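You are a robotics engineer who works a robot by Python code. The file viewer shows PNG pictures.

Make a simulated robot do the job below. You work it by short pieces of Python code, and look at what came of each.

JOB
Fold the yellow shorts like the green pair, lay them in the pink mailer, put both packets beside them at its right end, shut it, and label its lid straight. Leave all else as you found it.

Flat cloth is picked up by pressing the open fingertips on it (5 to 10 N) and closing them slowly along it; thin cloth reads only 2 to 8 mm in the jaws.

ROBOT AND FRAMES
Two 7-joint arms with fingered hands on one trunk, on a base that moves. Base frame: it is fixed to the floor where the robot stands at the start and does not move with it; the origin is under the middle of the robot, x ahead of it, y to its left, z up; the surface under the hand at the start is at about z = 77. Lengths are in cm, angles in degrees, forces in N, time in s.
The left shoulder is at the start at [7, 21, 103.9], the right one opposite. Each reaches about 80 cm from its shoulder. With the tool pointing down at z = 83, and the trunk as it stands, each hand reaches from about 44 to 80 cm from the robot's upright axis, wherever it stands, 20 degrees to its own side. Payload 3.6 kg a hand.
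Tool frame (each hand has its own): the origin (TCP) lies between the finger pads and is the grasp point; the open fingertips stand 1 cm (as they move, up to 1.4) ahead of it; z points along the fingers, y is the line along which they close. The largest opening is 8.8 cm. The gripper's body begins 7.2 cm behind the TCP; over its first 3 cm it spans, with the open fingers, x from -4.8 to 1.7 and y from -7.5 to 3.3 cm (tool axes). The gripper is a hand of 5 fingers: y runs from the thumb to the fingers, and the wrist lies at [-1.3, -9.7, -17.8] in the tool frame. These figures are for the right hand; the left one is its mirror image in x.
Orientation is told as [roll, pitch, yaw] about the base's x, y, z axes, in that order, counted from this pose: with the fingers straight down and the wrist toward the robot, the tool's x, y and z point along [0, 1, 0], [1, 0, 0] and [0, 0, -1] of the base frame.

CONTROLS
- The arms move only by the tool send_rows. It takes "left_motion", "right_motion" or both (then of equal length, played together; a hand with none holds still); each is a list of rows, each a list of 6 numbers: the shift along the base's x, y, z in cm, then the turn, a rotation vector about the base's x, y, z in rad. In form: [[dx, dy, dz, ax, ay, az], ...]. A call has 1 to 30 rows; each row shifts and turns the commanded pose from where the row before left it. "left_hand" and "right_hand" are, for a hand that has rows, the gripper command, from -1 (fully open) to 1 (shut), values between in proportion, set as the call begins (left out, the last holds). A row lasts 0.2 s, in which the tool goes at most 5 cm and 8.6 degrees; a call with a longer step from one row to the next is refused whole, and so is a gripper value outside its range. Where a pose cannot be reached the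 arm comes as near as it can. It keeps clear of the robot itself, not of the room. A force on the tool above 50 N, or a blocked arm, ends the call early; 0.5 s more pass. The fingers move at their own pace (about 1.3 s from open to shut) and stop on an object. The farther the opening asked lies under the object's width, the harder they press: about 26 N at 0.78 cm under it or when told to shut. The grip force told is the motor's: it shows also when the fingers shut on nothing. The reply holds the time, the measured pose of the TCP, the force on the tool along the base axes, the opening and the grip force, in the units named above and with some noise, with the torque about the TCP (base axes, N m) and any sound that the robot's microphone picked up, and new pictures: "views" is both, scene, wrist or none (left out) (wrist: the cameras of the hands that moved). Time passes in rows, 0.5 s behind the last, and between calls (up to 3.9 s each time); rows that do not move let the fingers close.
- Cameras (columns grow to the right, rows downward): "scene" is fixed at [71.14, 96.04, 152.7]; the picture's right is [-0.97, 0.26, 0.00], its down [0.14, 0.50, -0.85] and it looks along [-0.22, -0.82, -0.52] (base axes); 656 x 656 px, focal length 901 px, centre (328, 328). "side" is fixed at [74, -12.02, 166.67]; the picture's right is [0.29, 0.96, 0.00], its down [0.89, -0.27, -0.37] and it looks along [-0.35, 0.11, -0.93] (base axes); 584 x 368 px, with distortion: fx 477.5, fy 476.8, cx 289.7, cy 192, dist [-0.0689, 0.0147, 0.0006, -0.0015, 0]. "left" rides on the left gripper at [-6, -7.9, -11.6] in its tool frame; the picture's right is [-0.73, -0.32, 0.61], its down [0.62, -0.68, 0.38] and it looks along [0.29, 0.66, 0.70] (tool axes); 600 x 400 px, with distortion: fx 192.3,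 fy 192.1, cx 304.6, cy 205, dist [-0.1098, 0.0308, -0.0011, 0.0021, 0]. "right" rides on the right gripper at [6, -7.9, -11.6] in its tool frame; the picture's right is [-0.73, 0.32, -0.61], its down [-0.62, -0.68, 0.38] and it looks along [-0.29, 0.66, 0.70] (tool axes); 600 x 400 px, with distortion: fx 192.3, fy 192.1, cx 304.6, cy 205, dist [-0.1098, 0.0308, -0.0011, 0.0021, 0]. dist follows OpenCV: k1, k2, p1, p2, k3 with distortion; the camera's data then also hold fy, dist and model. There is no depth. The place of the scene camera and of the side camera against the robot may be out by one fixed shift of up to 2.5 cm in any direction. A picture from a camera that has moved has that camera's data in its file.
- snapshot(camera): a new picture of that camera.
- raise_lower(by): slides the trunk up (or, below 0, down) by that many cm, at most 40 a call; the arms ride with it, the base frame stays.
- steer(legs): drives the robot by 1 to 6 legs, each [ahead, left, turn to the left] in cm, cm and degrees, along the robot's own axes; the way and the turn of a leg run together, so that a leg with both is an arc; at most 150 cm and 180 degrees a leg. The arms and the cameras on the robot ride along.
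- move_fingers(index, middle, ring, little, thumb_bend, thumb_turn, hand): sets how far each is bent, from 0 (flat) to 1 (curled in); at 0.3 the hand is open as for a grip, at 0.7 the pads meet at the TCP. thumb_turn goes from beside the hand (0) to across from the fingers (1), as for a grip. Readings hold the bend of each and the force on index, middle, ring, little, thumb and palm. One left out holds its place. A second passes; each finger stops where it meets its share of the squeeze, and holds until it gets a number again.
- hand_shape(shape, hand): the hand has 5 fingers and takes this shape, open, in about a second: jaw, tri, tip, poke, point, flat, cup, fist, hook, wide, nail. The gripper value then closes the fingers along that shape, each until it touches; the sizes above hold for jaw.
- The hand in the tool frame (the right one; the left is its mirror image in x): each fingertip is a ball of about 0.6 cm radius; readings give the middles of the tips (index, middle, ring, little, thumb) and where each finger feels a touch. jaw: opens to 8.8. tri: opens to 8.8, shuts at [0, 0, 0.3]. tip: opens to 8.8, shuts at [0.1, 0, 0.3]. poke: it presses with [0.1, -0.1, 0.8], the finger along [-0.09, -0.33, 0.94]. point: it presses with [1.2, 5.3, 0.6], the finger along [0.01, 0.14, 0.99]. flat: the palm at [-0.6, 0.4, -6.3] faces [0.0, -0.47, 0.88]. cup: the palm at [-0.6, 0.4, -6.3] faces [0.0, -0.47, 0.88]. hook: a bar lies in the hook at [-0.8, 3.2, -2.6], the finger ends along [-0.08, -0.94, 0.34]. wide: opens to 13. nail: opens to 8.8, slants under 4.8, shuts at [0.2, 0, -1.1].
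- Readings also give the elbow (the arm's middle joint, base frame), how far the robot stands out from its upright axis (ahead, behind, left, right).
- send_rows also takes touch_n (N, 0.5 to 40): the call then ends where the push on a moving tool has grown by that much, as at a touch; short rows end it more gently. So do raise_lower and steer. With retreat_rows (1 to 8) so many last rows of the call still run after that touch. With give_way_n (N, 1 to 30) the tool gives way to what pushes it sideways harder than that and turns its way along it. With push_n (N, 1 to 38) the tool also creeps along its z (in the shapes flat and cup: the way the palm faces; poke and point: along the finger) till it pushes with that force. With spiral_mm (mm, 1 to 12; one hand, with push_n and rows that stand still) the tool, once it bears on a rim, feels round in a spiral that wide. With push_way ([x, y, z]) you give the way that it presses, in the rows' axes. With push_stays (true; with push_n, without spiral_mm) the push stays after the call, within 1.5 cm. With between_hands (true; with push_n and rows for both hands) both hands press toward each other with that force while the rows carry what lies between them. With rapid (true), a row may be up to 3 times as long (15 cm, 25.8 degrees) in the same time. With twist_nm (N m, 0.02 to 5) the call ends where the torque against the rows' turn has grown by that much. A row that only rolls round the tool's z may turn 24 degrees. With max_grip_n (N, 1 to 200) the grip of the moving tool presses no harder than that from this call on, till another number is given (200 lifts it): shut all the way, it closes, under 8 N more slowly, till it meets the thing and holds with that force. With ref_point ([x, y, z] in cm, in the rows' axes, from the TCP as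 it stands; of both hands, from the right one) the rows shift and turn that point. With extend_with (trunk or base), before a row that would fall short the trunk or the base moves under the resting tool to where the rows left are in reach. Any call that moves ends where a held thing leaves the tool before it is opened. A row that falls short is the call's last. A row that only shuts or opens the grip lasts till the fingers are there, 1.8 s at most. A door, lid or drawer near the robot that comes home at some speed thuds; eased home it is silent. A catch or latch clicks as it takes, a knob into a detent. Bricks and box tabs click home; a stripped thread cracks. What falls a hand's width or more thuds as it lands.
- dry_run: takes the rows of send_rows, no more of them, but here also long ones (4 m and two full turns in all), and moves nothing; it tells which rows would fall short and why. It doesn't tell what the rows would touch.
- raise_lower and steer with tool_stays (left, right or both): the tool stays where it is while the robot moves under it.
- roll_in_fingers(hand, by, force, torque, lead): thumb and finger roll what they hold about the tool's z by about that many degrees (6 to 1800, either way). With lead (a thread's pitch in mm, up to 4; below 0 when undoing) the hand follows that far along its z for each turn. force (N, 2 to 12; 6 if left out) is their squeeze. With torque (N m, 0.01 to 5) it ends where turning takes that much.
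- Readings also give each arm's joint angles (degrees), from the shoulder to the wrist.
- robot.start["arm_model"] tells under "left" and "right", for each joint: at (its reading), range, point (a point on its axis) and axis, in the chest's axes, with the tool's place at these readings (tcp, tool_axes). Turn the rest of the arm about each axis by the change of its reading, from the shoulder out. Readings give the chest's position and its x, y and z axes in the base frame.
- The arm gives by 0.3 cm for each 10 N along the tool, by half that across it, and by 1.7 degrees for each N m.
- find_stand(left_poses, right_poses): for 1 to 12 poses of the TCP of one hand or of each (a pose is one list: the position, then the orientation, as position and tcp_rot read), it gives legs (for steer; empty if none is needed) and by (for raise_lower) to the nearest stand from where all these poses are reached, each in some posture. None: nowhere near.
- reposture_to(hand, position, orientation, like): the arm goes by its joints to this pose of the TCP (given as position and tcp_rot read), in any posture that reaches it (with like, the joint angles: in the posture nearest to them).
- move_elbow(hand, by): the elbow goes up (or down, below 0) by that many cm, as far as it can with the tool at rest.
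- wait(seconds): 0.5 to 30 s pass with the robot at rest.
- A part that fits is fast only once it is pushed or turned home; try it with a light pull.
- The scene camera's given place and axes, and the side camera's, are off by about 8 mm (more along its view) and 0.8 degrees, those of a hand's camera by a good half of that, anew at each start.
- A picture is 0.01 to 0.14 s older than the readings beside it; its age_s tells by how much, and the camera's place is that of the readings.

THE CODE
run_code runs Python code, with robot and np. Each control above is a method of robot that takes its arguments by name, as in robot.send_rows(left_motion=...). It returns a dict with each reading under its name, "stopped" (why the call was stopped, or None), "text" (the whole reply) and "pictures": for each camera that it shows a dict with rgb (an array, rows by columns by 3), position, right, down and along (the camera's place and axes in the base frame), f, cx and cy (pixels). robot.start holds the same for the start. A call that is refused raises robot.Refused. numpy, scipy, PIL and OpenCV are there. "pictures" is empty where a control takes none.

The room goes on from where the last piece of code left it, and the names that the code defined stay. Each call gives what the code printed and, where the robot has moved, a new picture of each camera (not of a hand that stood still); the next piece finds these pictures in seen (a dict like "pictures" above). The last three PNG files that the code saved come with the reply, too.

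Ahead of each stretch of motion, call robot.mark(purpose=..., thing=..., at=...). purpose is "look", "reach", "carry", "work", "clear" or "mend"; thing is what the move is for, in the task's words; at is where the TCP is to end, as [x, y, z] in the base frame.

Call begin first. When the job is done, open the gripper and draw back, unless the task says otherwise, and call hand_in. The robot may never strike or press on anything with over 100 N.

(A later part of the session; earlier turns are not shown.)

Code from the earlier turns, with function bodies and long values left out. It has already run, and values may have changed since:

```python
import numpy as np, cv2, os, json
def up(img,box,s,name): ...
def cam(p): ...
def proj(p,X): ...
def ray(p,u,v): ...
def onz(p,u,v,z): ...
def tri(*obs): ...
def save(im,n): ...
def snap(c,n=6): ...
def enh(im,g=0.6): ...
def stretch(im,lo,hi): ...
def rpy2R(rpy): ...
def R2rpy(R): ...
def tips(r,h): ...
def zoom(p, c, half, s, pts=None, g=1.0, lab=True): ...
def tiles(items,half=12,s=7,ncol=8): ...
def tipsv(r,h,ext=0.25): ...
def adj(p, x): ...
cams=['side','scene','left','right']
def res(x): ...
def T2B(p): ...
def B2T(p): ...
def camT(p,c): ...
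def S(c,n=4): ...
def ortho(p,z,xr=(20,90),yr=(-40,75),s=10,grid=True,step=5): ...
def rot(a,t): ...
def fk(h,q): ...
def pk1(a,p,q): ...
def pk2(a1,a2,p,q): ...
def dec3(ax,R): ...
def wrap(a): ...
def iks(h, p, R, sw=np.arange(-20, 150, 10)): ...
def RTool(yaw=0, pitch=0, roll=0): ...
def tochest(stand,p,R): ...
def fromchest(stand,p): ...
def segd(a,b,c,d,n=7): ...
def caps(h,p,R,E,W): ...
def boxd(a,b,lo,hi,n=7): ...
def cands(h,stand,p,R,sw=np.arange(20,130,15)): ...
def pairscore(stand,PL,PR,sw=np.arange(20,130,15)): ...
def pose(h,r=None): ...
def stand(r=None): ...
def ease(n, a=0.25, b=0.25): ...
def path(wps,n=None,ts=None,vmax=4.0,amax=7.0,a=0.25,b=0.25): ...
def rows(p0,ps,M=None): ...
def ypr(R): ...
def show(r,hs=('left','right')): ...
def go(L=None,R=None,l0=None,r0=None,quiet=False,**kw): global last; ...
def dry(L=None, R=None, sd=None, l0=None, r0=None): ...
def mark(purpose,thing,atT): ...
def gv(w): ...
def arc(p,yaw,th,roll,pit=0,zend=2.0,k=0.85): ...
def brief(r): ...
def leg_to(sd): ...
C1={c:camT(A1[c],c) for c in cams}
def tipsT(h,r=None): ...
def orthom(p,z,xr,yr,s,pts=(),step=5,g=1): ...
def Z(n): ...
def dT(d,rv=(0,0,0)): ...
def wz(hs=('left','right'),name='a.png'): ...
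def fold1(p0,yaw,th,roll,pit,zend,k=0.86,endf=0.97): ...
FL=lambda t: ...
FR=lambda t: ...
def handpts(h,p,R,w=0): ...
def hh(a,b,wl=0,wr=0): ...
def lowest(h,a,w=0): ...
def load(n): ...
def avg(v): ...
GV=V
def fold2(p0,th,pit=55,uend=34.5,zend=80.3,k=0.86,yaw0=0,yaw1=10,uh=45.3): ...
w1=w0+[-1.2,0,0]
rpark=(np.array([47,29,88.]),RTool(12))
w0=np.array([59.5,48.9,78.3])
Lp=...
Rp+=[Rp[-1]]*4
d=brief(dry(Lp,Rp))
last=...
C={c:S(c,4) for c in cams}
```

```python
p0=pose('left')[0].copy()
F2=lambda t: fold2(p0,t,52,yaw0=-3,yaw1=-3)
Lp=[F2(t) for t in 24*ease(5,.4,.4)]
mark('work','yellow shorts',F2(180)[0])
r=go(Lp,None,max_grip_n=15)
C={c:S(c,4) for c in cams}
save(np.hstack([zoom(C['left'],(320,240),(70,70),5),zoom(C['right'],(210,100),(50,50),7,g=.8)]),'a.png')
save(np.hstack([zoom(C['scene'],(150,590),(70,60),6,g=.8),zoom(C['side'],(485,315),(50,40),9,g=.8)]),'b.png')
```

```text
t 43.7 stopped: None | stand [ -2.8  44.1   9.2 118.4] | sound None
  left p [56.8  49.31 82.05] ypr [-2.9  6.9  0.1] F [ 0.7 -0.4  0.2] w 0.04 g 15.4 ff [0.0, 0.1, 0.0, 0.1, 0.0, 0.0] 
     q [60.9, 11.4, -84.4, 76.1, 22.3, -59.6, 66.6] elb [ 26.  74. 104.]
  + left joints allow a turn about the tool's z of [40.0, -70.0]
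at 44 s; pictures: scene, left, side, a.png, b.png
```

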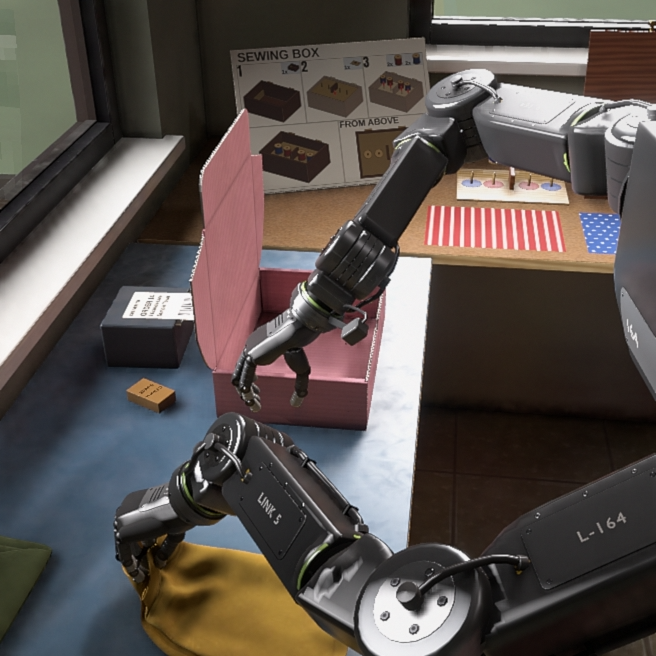

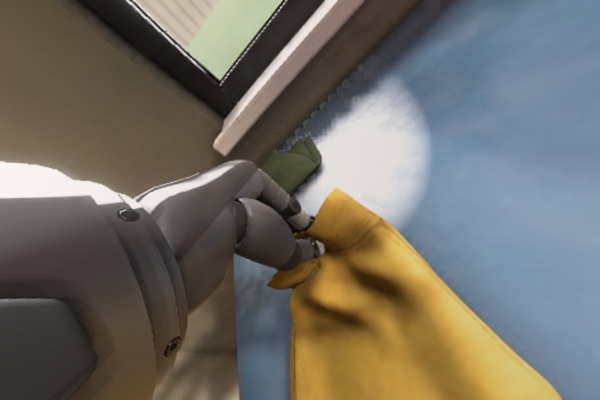

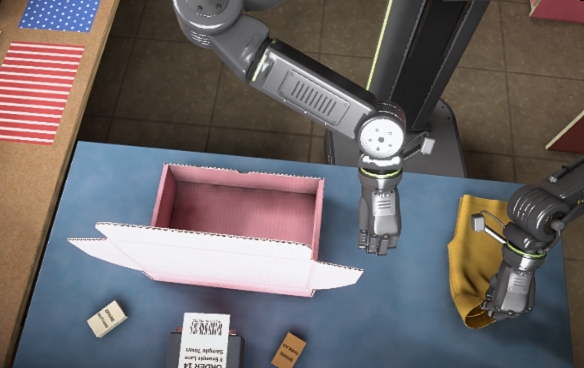

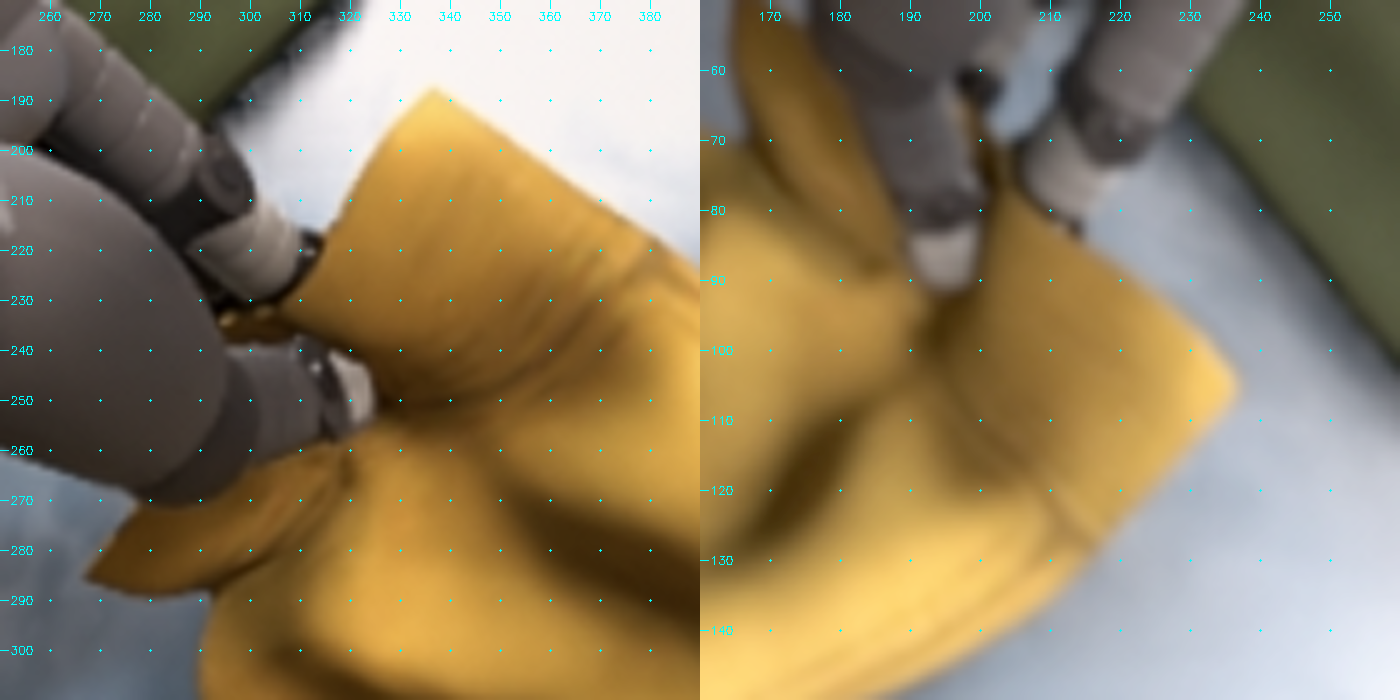

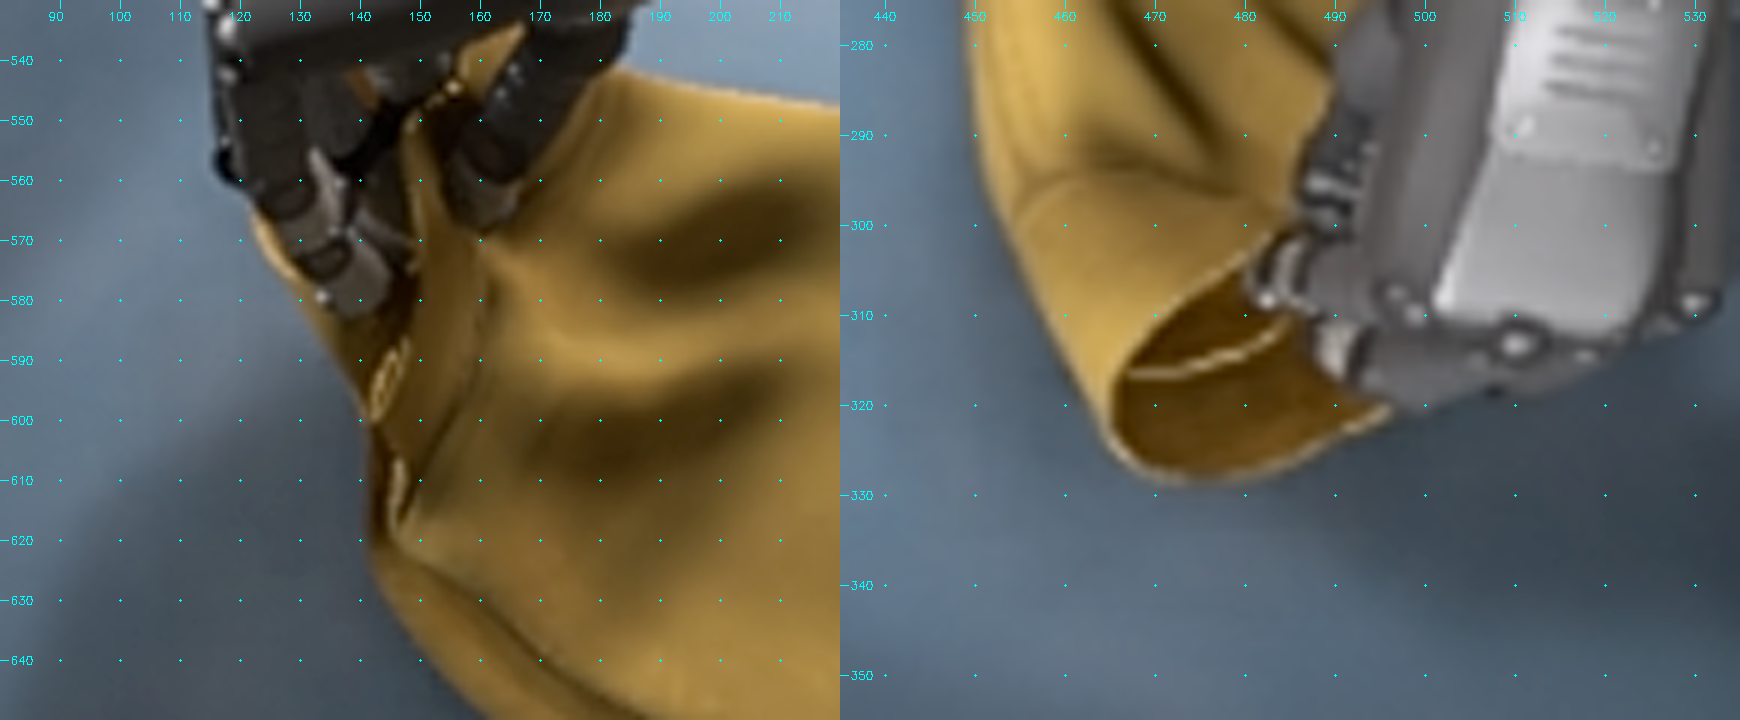

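```python
Lp=[F2(t) for t in 24+(155-24)*ease(15,.25,.3)]
d=brief(dry(Lp+[F2(180)])); print(d, Lp[-1][0])
if 'every row' in d:
    mark('work','yellow shorts',F2(180)[0])
    r=go(Lp,None)
    C={c:S(c,4) for c in cams}
    save(np.hstack([orthom(C['side'],77.5,(24,60),(36,70),20),orthom(C['scene'],77.5,(24,60),(36,70),20)]),'a.png')
    save(zoom(C['right'],(110,130),(110,100),5,g=.85),'b.png')
```

```text
every row is in reach [35.23316668 50.43592432 83.86039567]
t 47.4 stopped: None | stand [ -2.8  44.1   9.2 118.2] | sound None
  left p [35.17 50.45 83.69] ypr [-2.8 44.7 -0.4] F [-0.5  0.2 -0.3] w 0.04 g 15.3 ff [0.0, 0.1, 0.0, 0.0, 0.0, 0.0] 
     q [15.0, 30.8, -79.9, 119.6, -60.7, -69.6, 85.6] elb [ 6. 80. 92.]
  + left joints allow a turn about the tool's z of [190.0, -70.0]
at 47 s; pictures: scene, left, side, a.png, b.png
```

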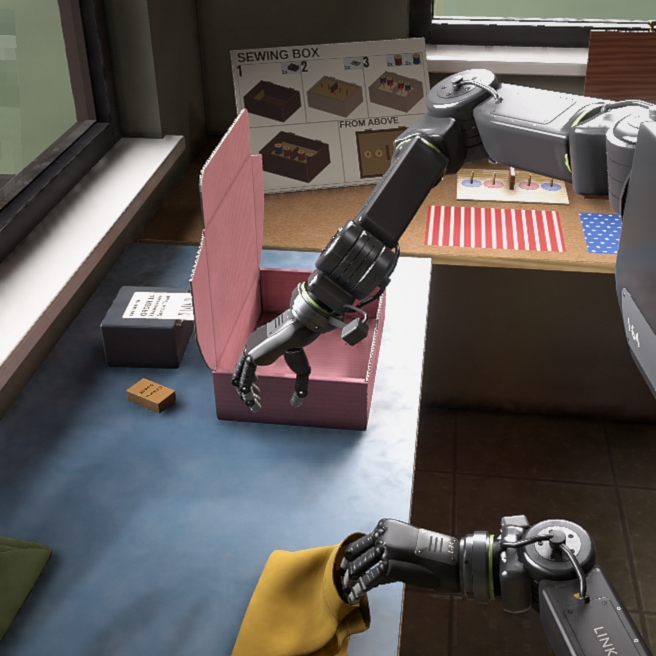

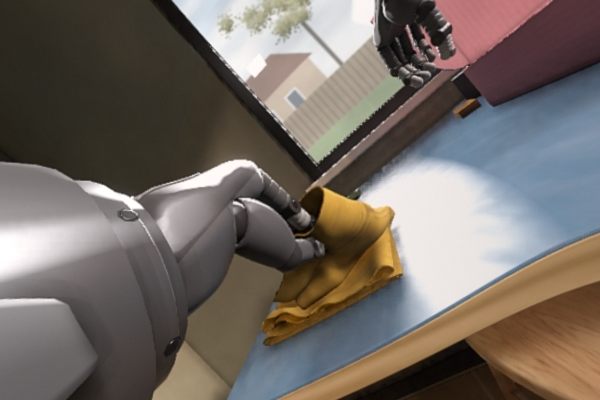

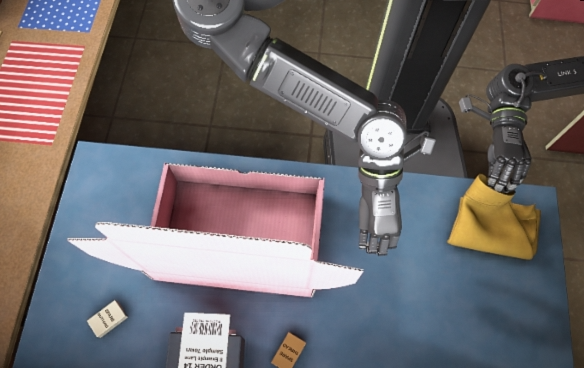

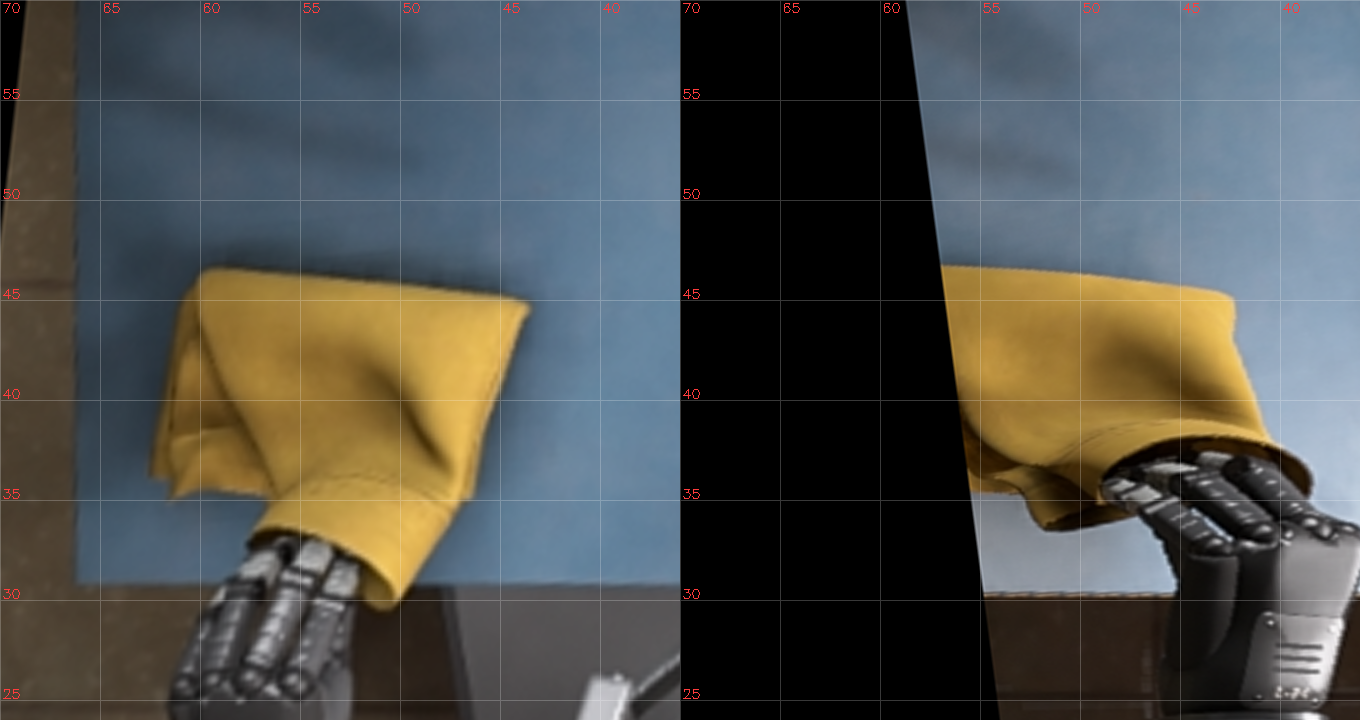

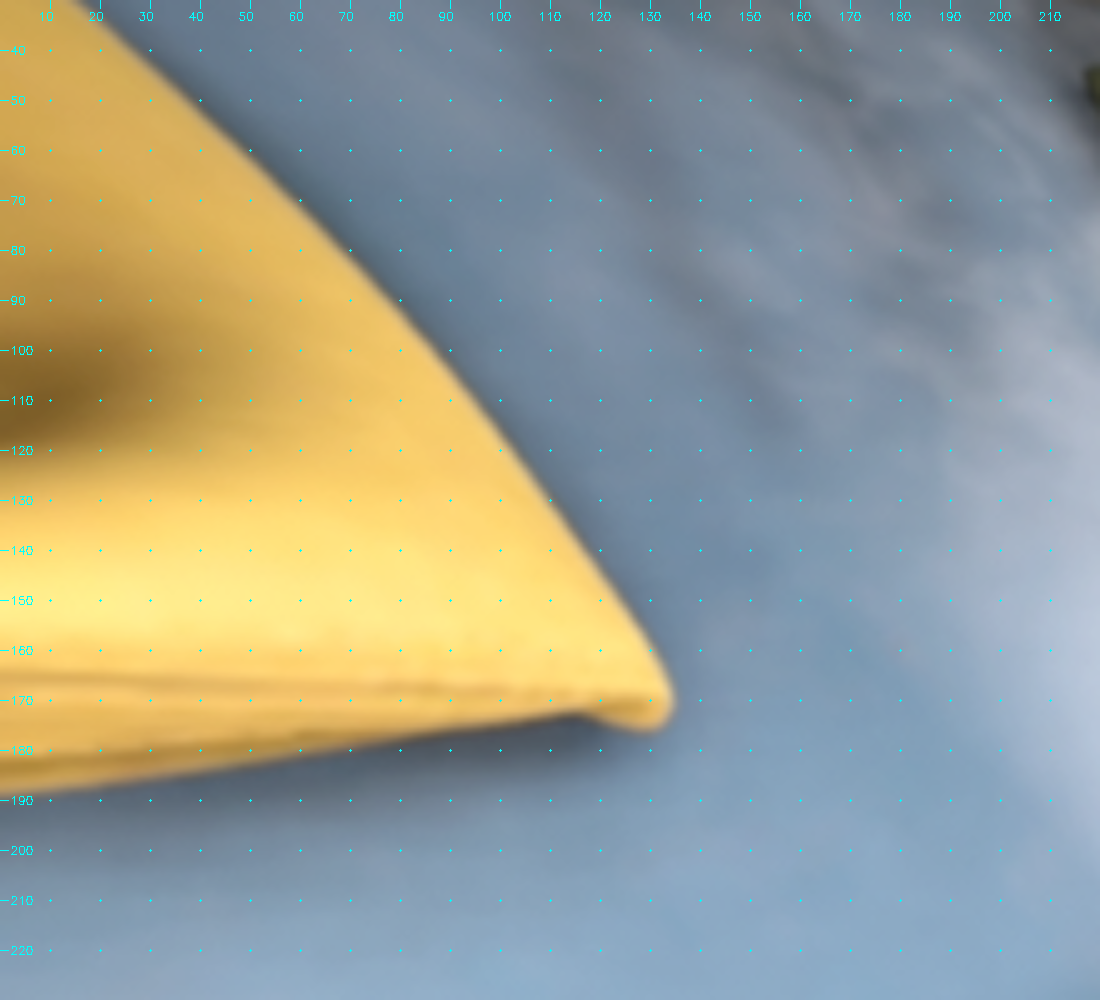

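```python
a5=(np.array([33.4,50.4,80.2]),RTool(-3,52,0))
Lp=path([pose('left'),a5],n=6)
a6=(np.array([26.5,53,83.0]),RTool(-5,42,0))
L2=path([a5,(np.array([29.3,50.7,80.6]),RTool(-3,50,0)),a6],n=7)
print(lowest('left',a5,2.6),brief(dry(Lp+L2)))
if 'every row' in brief(dry(Lp+L2)):
    mark('work','yellow shorts',a5[0])
    r=go(Lp,None)
    mark('clear','yellow shorts',a6[0])
    r=go([pose('left')]*2+L2,None,left_hand=gv(2.8))
    C={c:S(c,4) for c in cams}
    save(np.hstack([orthom(C['side'],77.8,(24,54),(38,68),24),orthom(C['scene'],77.8,(24,54),(38,68),24)]),'a.png')
    save(zoom(C['left'],(320,240),(110,90),5,g=.85),'b.png')
```

```text
77.7 every row is in reach
t 49.0 stopped: None | stand [ -2.9  44.1   9.2 118.2] | sound None
  left p [33.46 50.33 80.26] ypr [-2.8 52.4 -0.1] F [ 0.2  0.1 -0.6] w 0.04 g 15.0 ff [0.0, 0.0, 0.0, 0.1, 0.1, 0.0] 
     q [8.7, 29.4, -80.3, 109.0, -79.4, -67.4, 99.0] elb [ 3. 79. 91.]
  + left joints allow a turn about the tool's z of [200.0, -80.0]
t 52.1 stopped: None | stand [ -3.   44.    9.2 118.4] | sound None
  left p [26.61 52.9  83.01] ypr [-5.3 41.7  0.2] F [-0.6 -0.2  0. ] w 2.81 g 0.1 ff [0.0, 0.1, 0.1, 0.0, 0.0, 0.1] 
     q [-0.4, 40.2, -78.3, 128.9, -71.0, -66.8, 85.9] elb [-2. 84. 93.]
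  + left joints allow a turn about the tool's z of [220.0, -80.0]
at 52 s; pictures: scene, left, side, a.png, b.png
```

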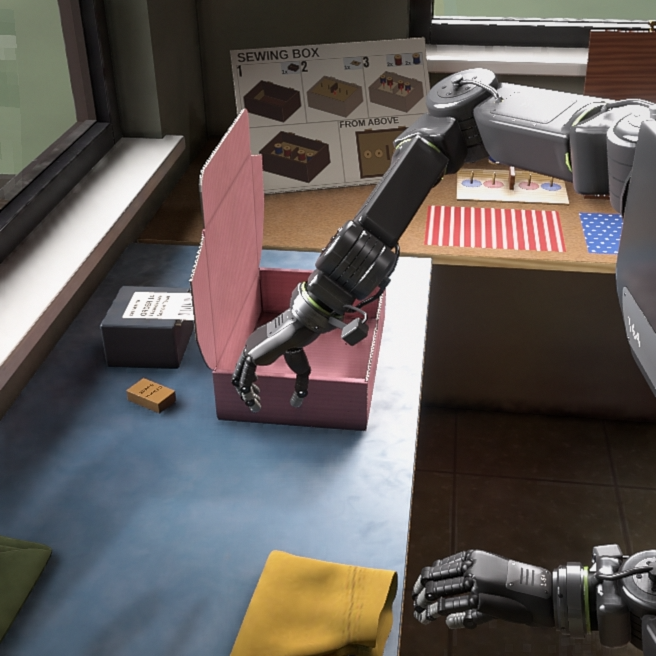

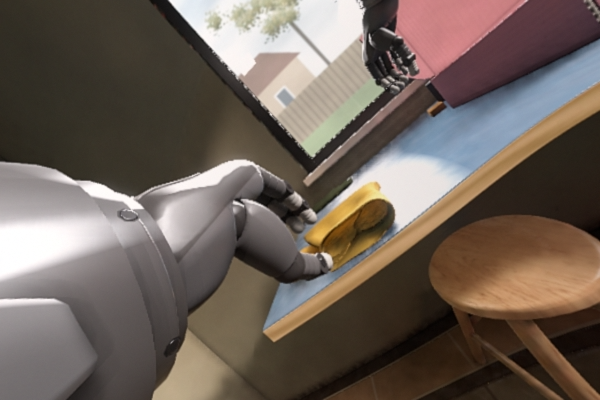

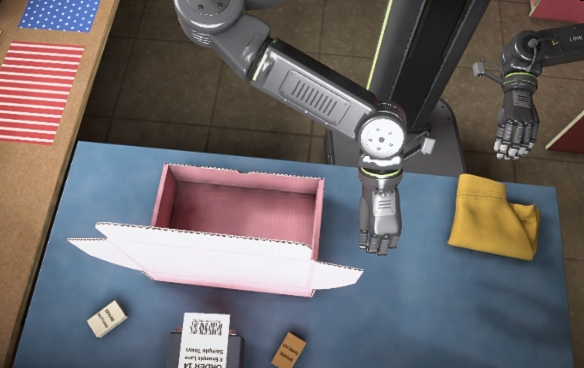

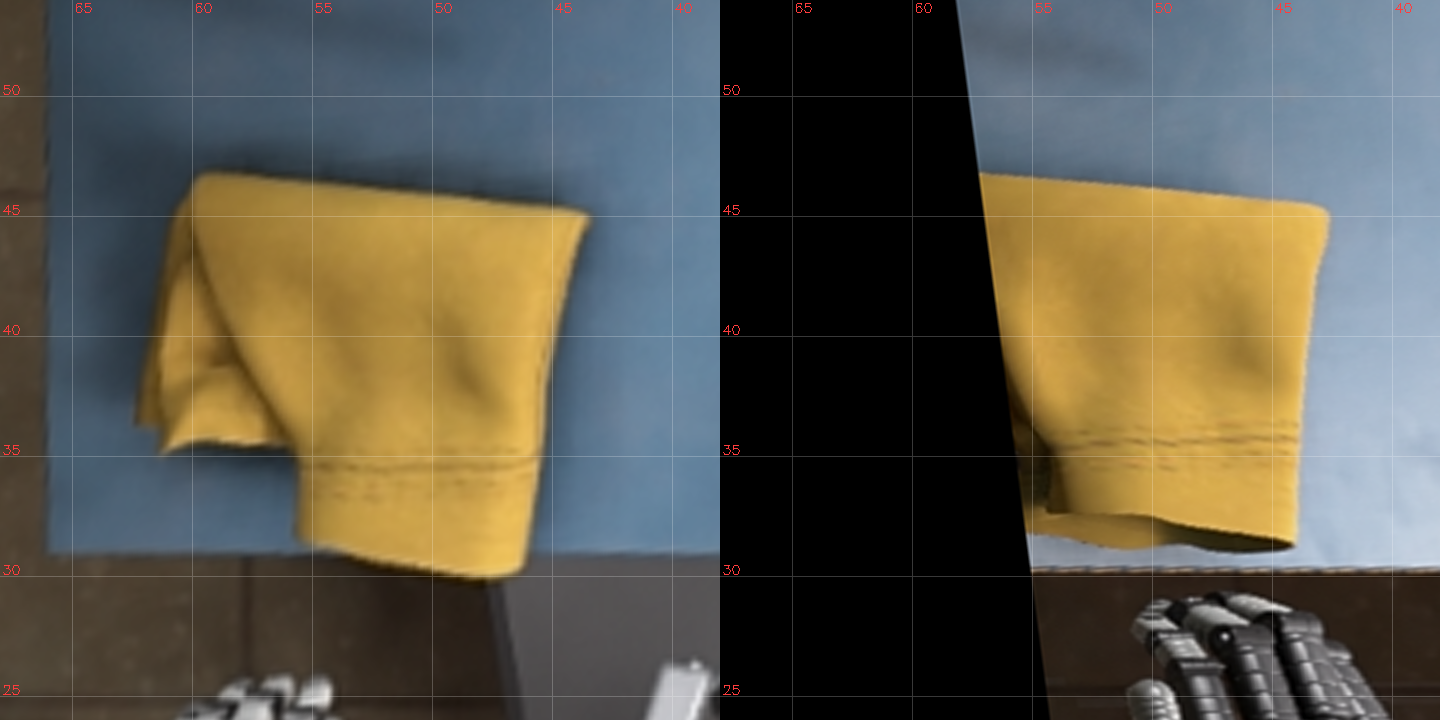

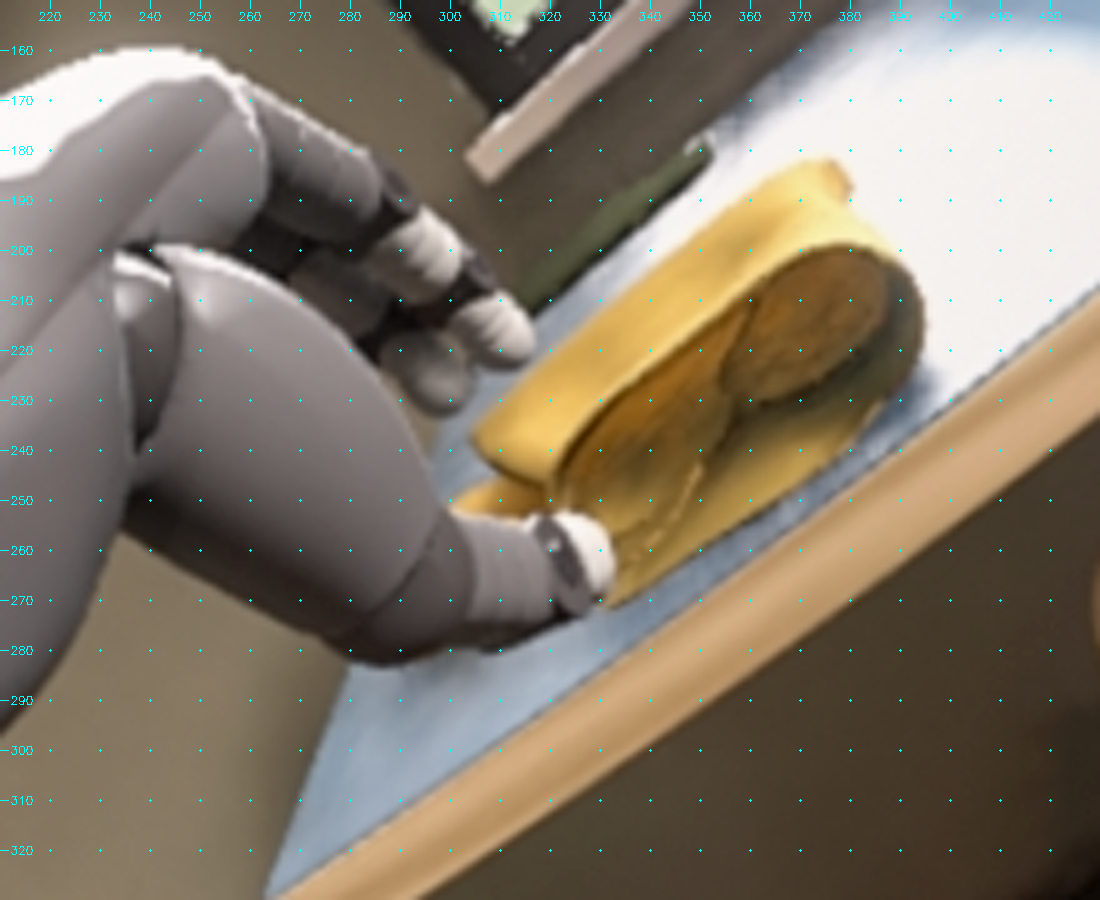

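```python
g0=np.array([44.2,52.3,78.3])
lpark=(np.array([33,70,92.]),RTool(-10,20))
for y in (-5,3,10):
    Rp=[(g0+[0.5,-6,8],RTool(y+3)),(g0+[0,0,3],RTool(y)),(g0,RTool(y)),(g0+[-1.5,0,0],RTool(y)),(g0+[-1.5,-3,10],RTool(y)),(np.array([42.5,38,98]),RTool(y+3)),(np.array([41.5,20,99]),RTool(y+5)),(np.array([41,6.5,97]),RTool(y+5)),(np.array([41,6.5,90]),RTool(y+5)),(np.array([47,6.5,85]),RTool(y+5,5)),(np.array([51.7,6.5,79]),RTool(y+5,10))]
    print(y,brief(dry(None,Rp)),min(hh(pose('left'),b,2.8,4.6) for b in Rp))
X,e=tri((GV[0],265,47),(GV[1],277,147),(C1['left'],384+80/8,36+155/8)); print('sill bottom',X,e)
X,e=tri((GV[0],270,39),(GV[1],286,139)); print('sill top',X,e)
for z in (40,45,50,55,60):
    print(z,[onz(C['left'],u,v,z).round(0)[:2].tolist() for u,v in [(430,265),(520,216),(510,310),(598,250)]])
```

```text
-5 every row is in reach 4.3
3 every row is in reach 4.3
10 every row is in reach 3.5
sill bottom [83.84750107 57.6013438  85.08899524] [0.21, 0.37, 0.21]
sill top [84.17335582 57.19612159 88.46266907] [0.95, 0.95]
40 [[70.0, 43.0], [65.0, 17.0], [46.0, 39.0], [49.0, 20.0]]
45 [[64.0, 44.0], [59.0, 20.0], [43.0, 40.0], [45.0, 23.0]]
50 [[57.0, 44.0], [53.0, 24.0], [39.0, 41.0], [41.0, 26.0]]
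55 [[51.0, 45.0], [48.0, 27.0], [35.0, 42.0], [37.0, 29.0]]
60 [[45.0, 46.0], [42.0, 30.0], [32.0, 43.0], [33.0, 32.0]]
at 52 s; pictures: scene, side
```

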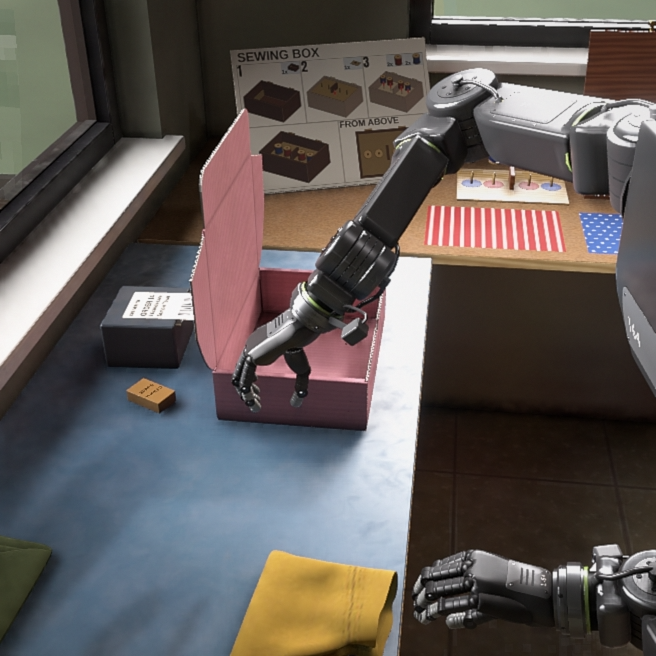

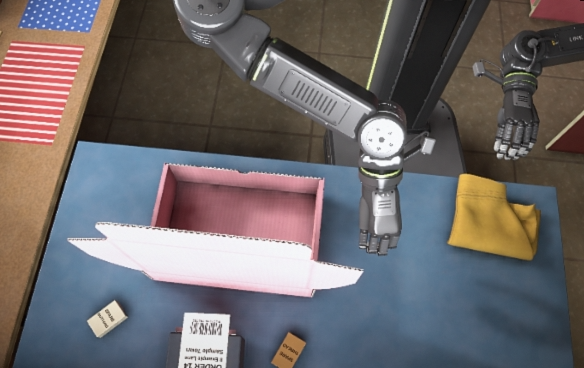

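```python
lpark=(np.array([40,68,93.]),RTool(-35,10))
Lp=path([pose('left'),(np.array([31,61,89.]),RTool(-18,28)),lpark],n=12)
Rp=path([pose('right'),(g0+[1.2,-9,8],RTool(2)),(g0+[0,-0.8,4.8],RTool(-3)),(g0+[0,0,3],RTool(-4))],n=12)
print([hh(a,b,2.8,4.6) for a,b in zip(Lp,Rp)])
d=brief(dry(Lp,Rp)); print(d)
if 'every row' in d:
    mark('reach','yellow shorts',g0)
    r=go(Lp,Rp,right_hand=gv(4.6))
    C={c:S(c,4) for c in cams}
    save(np.hstack([orthom(C['right'],78,(28,54),(38,66),26,tipsT('right')),orthom(C['left'],78,(28,54),(38,66),26,tipsT('right'))]),'a.png')
```

```text
[21.4, 20.2, 18.2, 16.0, 13.7, 11.5, 9.3, 7.0, 5.4, 5.1, 5.5, 5.7]
left hand would fall short: row 5, 6 (row 5: joint 4 at its end (1 is at the shoulder); short by 1.8 cm and 3.0 degrees; another posture of the arm reaches the last pose; with extend_with the robot looks for a place from which the rows are in reach)
at 52 s; pictures: scene, side
```

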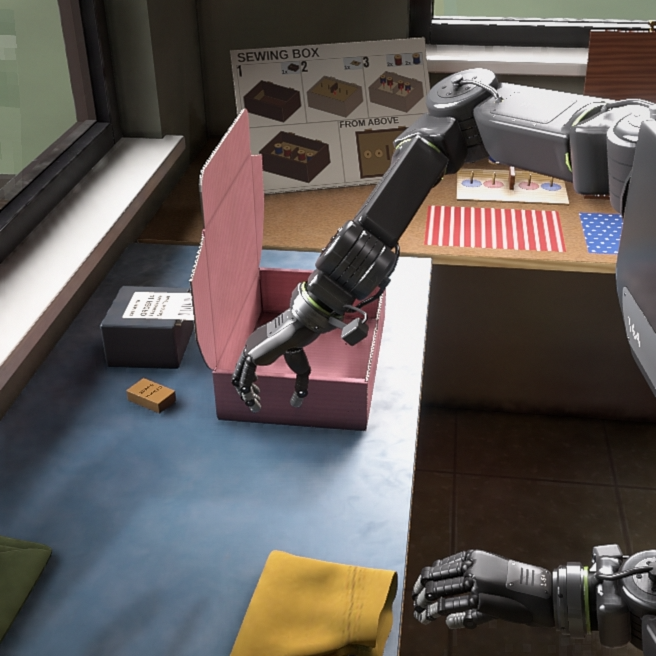

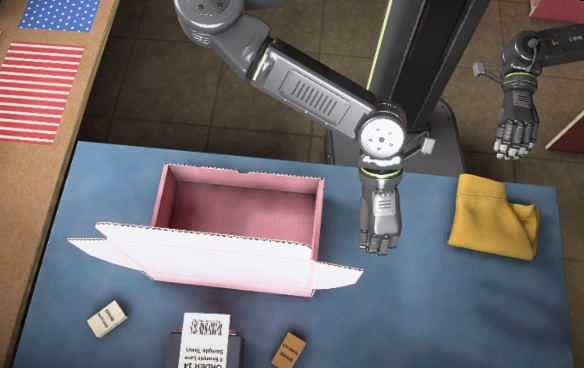

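```python
lpark=(np.array([45,69,90.]),RTool(-35,10))
Lp=path([pose('left'),(np.array([34.5,61,86.3]),RTool(-18,28)),lpark],n=13)
Rp=[pose('right')]+path([pose('right'),(g0+[1.2,-9,8],RTool(2)),(g0+[0,-0.8,4.8],RTool(-3)),(g0+[0,0,3],RTool(-4))],n=12)
print([hh(a,b,2.8,4.6) for a,b in zip(Lp,Rp)],[lowest('left',a,2.8) for a in Lp])
d=brief(dry(Lp,Rp)); print(d)
if 'every row' in d:
    mark('reach','yellow shorts',g0)
    r=go(Lp,Rp,right_hand=gv(4.6))
    C={c:S(c,4) for c in cams}
    save(np.hstack([orthom(C['right'],78,(28,54),(38,66),26,tipsT('right')),orthom(C['left'],78,(28,54),(38,66),26,tipsT('right'))]),'a.png')
```

```text
[22.0, 21.6, 20.4, 18.5, 16.4, 14.4, 12.4, 10.6, 9.0, 8.2, 7.8, 8.2, 8.6] [80.9, 81.3, 82.0, 82.8, 83.5, 84.3, 85.1, 85.9, 86.6, 87.4, 88.0, 88.5, 88.6]
every row is in reach
t 56.1 stopped: None | stand [ -2.7  44.2   9.2 118.2] | sound None
  left p [45.03 68.99 89.82] ypr [-34.9  10.1  -0.5] F [-0.1  0.3  0.2] w 2.81 g 0.0 ff [0.1, 0.0, 0.1, 0.0, 0.0, 0.0] 
     q [69.9, 62.1, -88.8, 111.3, 66.0, -31.3, 12.3] elb [ 12.  94. 113.]
  right p [43.99 52.29 81.31] ypr [-3.8 -0.1 -0.1] F [0.  0.  0.4] w 4.47 g 0.0 ff [0.0, 0.0, 0.0, 0.0, 0.0, 0.0] 
     q [86.8, 8.7, -122.7, 100.9, -136.8, 75.5, -56.1] elb [ 38.  27. 115.]
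  + left joints allow a turn about the tool's z of [0.0, -160.0]
  + right joints allow a turn about the tool's z of [80.0, -90.0]
at 56 s; pictures: scene, right, left, side, a.png
```

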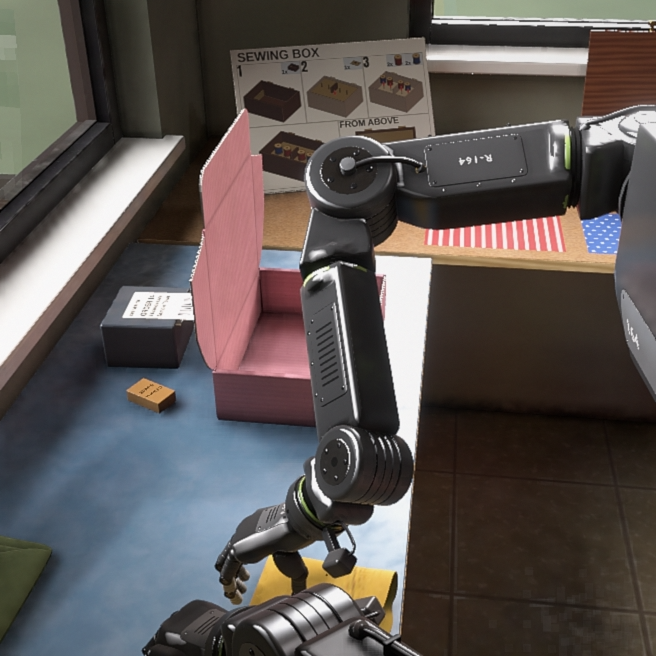

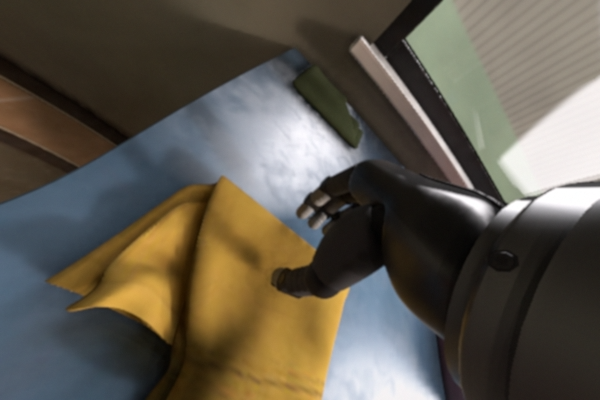

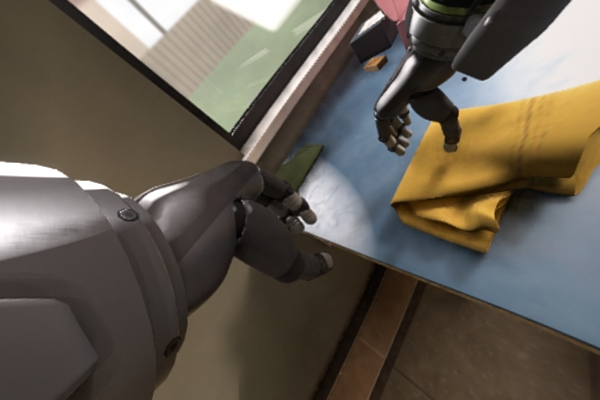

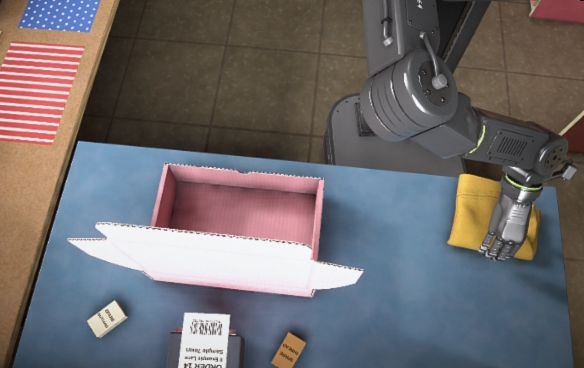

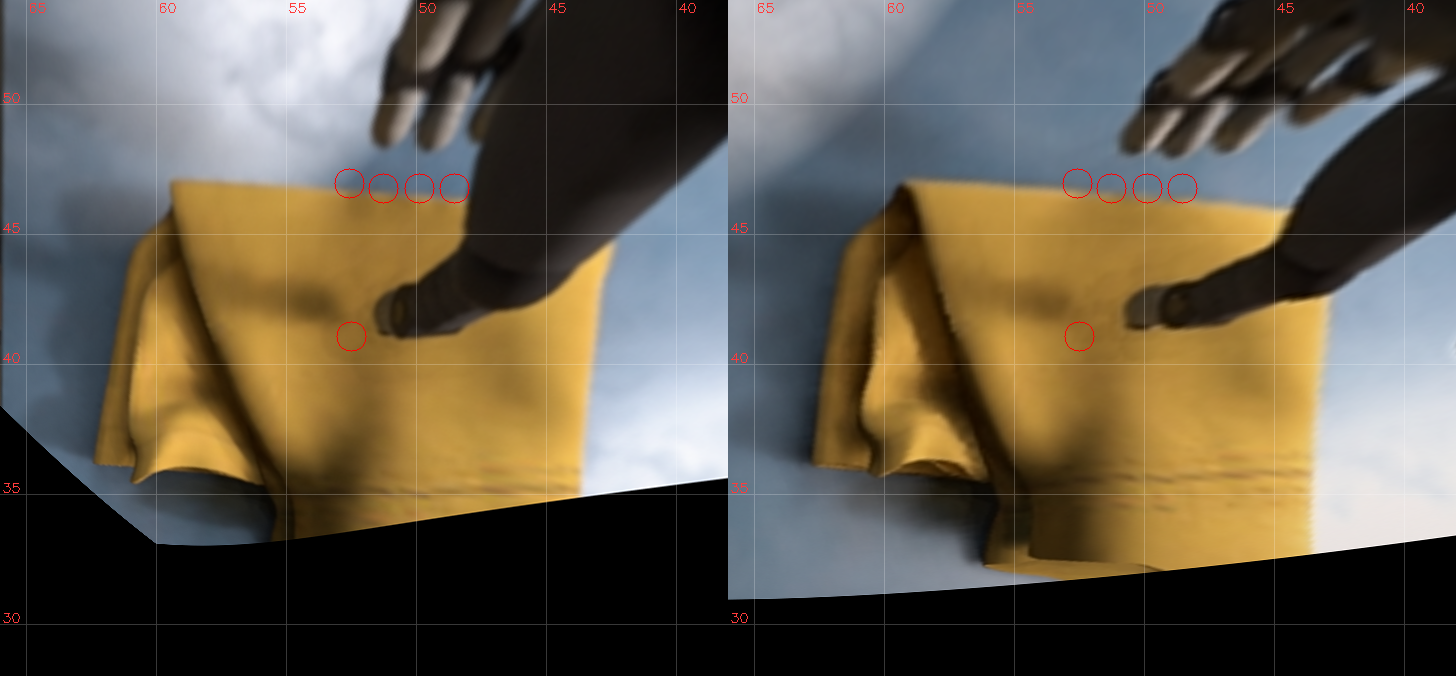

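```python
mark('reach','yellow shorts',[44.4,52.3,78.2])
last=robot.send_rows(right_motion=[dT([0.3,0,-0.6]),dT([0.15,0,-0.8]),dT([0,0,-0.5])]+Z(5),push_n=7)
show(last,['right'])
if B2T(last['right_contact_force'])[2]>3:
    mark('work','yellow shorts',[43.0,52.4,78.3])
    last=robot.send_rows(right_motion=[dT([-0.26,0.02,0])]*5+Z(3),push_n=7,right_hand=1,max_grip_n=7)
    show(last,['right']); print(last['right_fingertips'])
C={c:S(c,4) for c in cams}
save(np.hstack([zoom(C['right'],(250,260),(110,100),3,g=.85),zoom(C['left'],(460,175),(100,100),3,g=.85)]),'a.png')
save(zoom(C['side'],(495,220),(55,50),8,g=.8),'b.png')
```

```text
t 57.9 stopped: None | stand [ -3.   44.3   9.2 118.2] | sound None
  right p [44.47 52.34 78.5 ] ypr [-3.7 -0.2 -0.1] F [ 0.4 -0.8  7.4] w 4.61 g 0.0 ff [0.0, 0.0, 0.0, 0.0, 0.0, 0.0] 
     q [83.5, 7.6, -124.2, 96.2, -138.9, 72.7, -56.3] elb [ 37.  27. 113.]
  + left_mean force [0.0, 0.03, 0.13]
  + right_mean force [0.2, -0.36, 4.89]
  + right joints allow a turn about the tool's z of [80.0, -90.0]
t 60.2 stopped: None | stand [ -3.   44.3   9.2 118.2] | sound None
  right p [43.23 52.31 78.78] ypr [-3.7  0.2 -0.1] F [ 1.3 -1.1  7.4] w 0.33 g 7.5 ff [0.0, 0.0, 0.1, 0.1, 0.1, 0.0] 
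     q [83.5, 7.3, -124.2, 98.6, -139.4, 74.9, -54.4] elb [ 37.  28. 113.]
  + left_mean force [-0.08, 0.1, 0.02]
  + right_mean force [1.63, -0.94, 8.44]
  + right joints allow a turn about the tool's z of [80.0, -90.0]
[[0.52, 0.24, 0.26], [-0.95, 0.51, 0.24], [-2.27, 0.06, 0.0], [-3.59, 0.13, -0.94], [-0.13, -1.57, 0.33]]
at 61 s; pictures: scene, right, side, a.png, b.png
```

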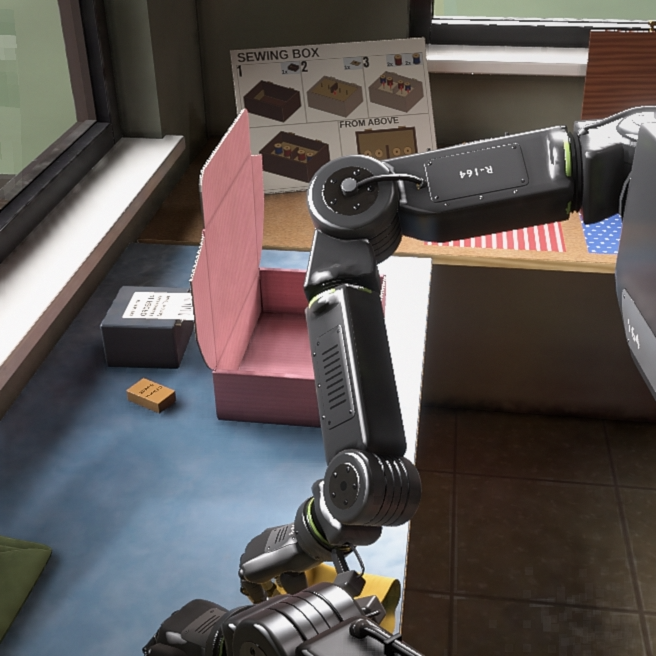

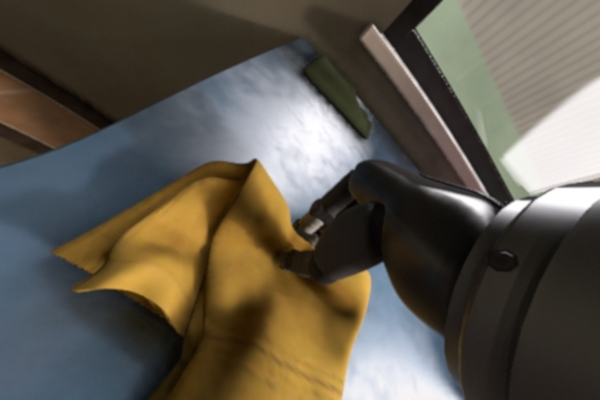

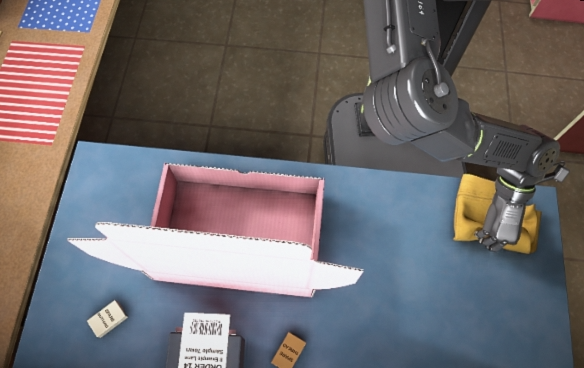

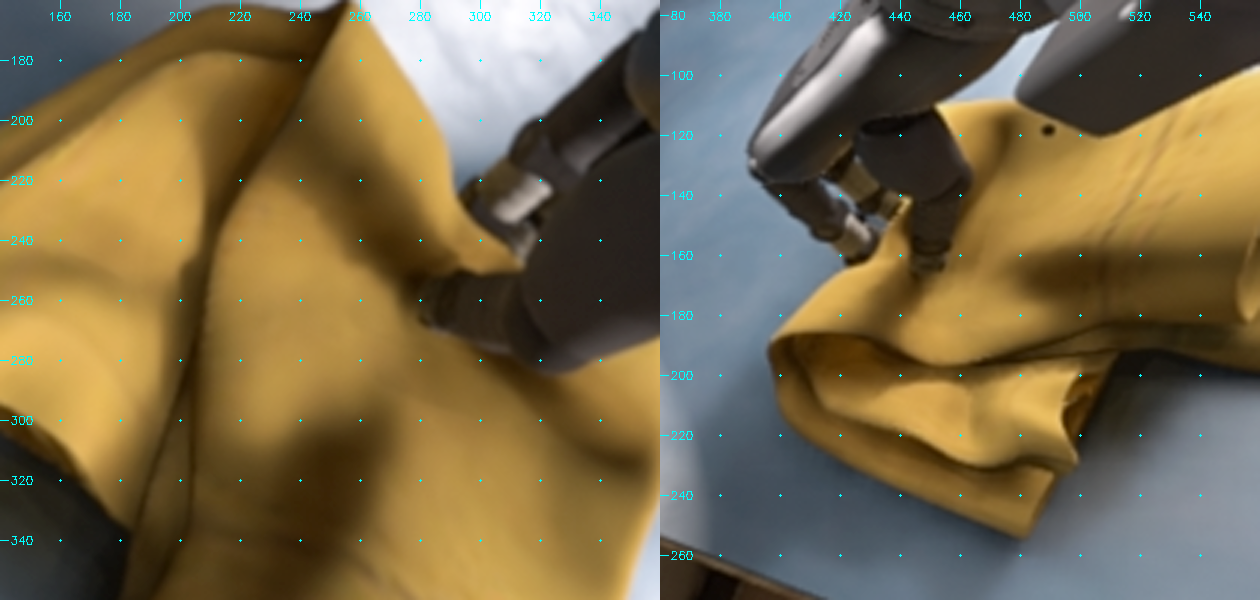

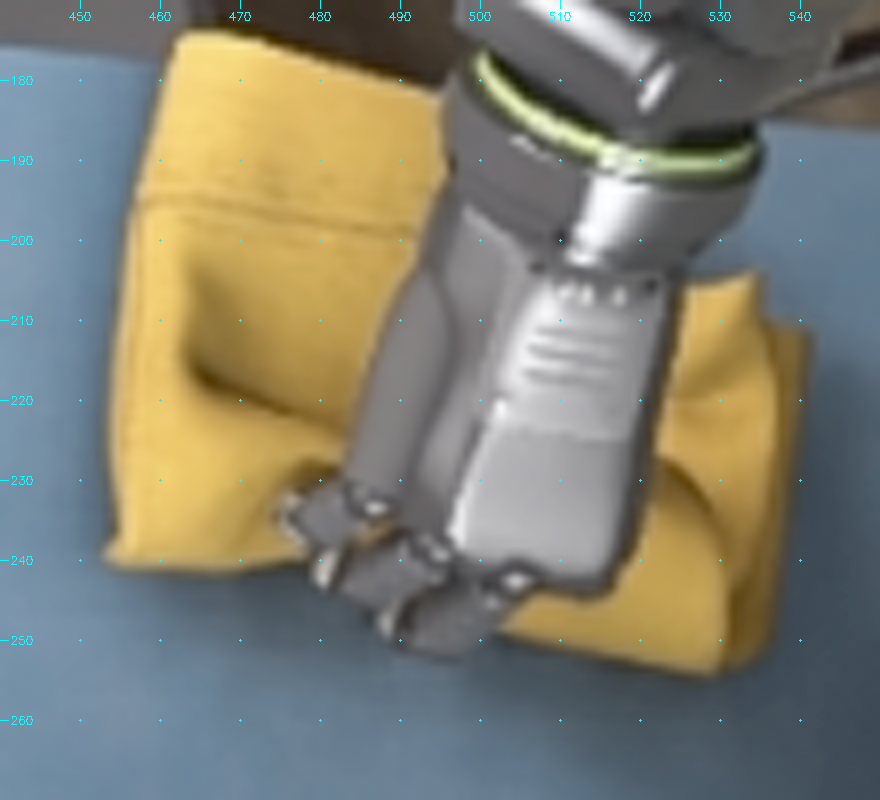

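```python
p0=pose('right')[0]
b1=(np.array([42.0,36,97.5]),RTool(0,3))
Rp=path([pose('right'),(np.array([42.0,51.8,85]),RTool(-3,1)),(np.array([41.8,47,93]),RTool(-2,2)),b1],vmax=2.4)
d=brief(dry(None,Rp)); print(len(Rp),d)
if 'every row' in d:
    mark('carry','yellow shorts',[51.7,6.5,79])
    r=go(None,Rp,max_grip_n=22)
    C={c:S(c,4) for c in cams}
    save(np.hstack([zoom(C['scene'],proj(C['scene'],b1[0]-[0,0,6])[0],(110,110),3,g=.85),zoom(C['left'],proj(C['left'],b1[0]-[0,0,6])[0],(66,66),5,g=.85)]),'a.png')
    save(np.hstack([zoom(C['side'],proj(C['side'],b1[0]-[0,0,6])[0],(80,75),4,g=.8),zoom(C['right'],(240,290),(150,100),3,g=.8)]),'b.png')
```

```text
15 every row is in reach
t 64.5 stopped: None | stand [ -2.8  44.1   9.2 118. ] | sound None
  right p [41.91 36.04 97.24] ypr [0.2 2.8 0.2] F [ 0.5 -0.4 -1. ] w 0.0 g 22.0 ff [0.0, 0.0, 0.0, 0.0, 0.0, 0.0] 
     q [122.5, 41.4, -133.2, 139.6, -130.9, 71.3, -63.7] elb [ 32.   9. 129.]
  + right joints allow a turn about the tool's z of [270.0, -50.0]
at 65 s; pictures: scene, right, side, a.png, b.png
```

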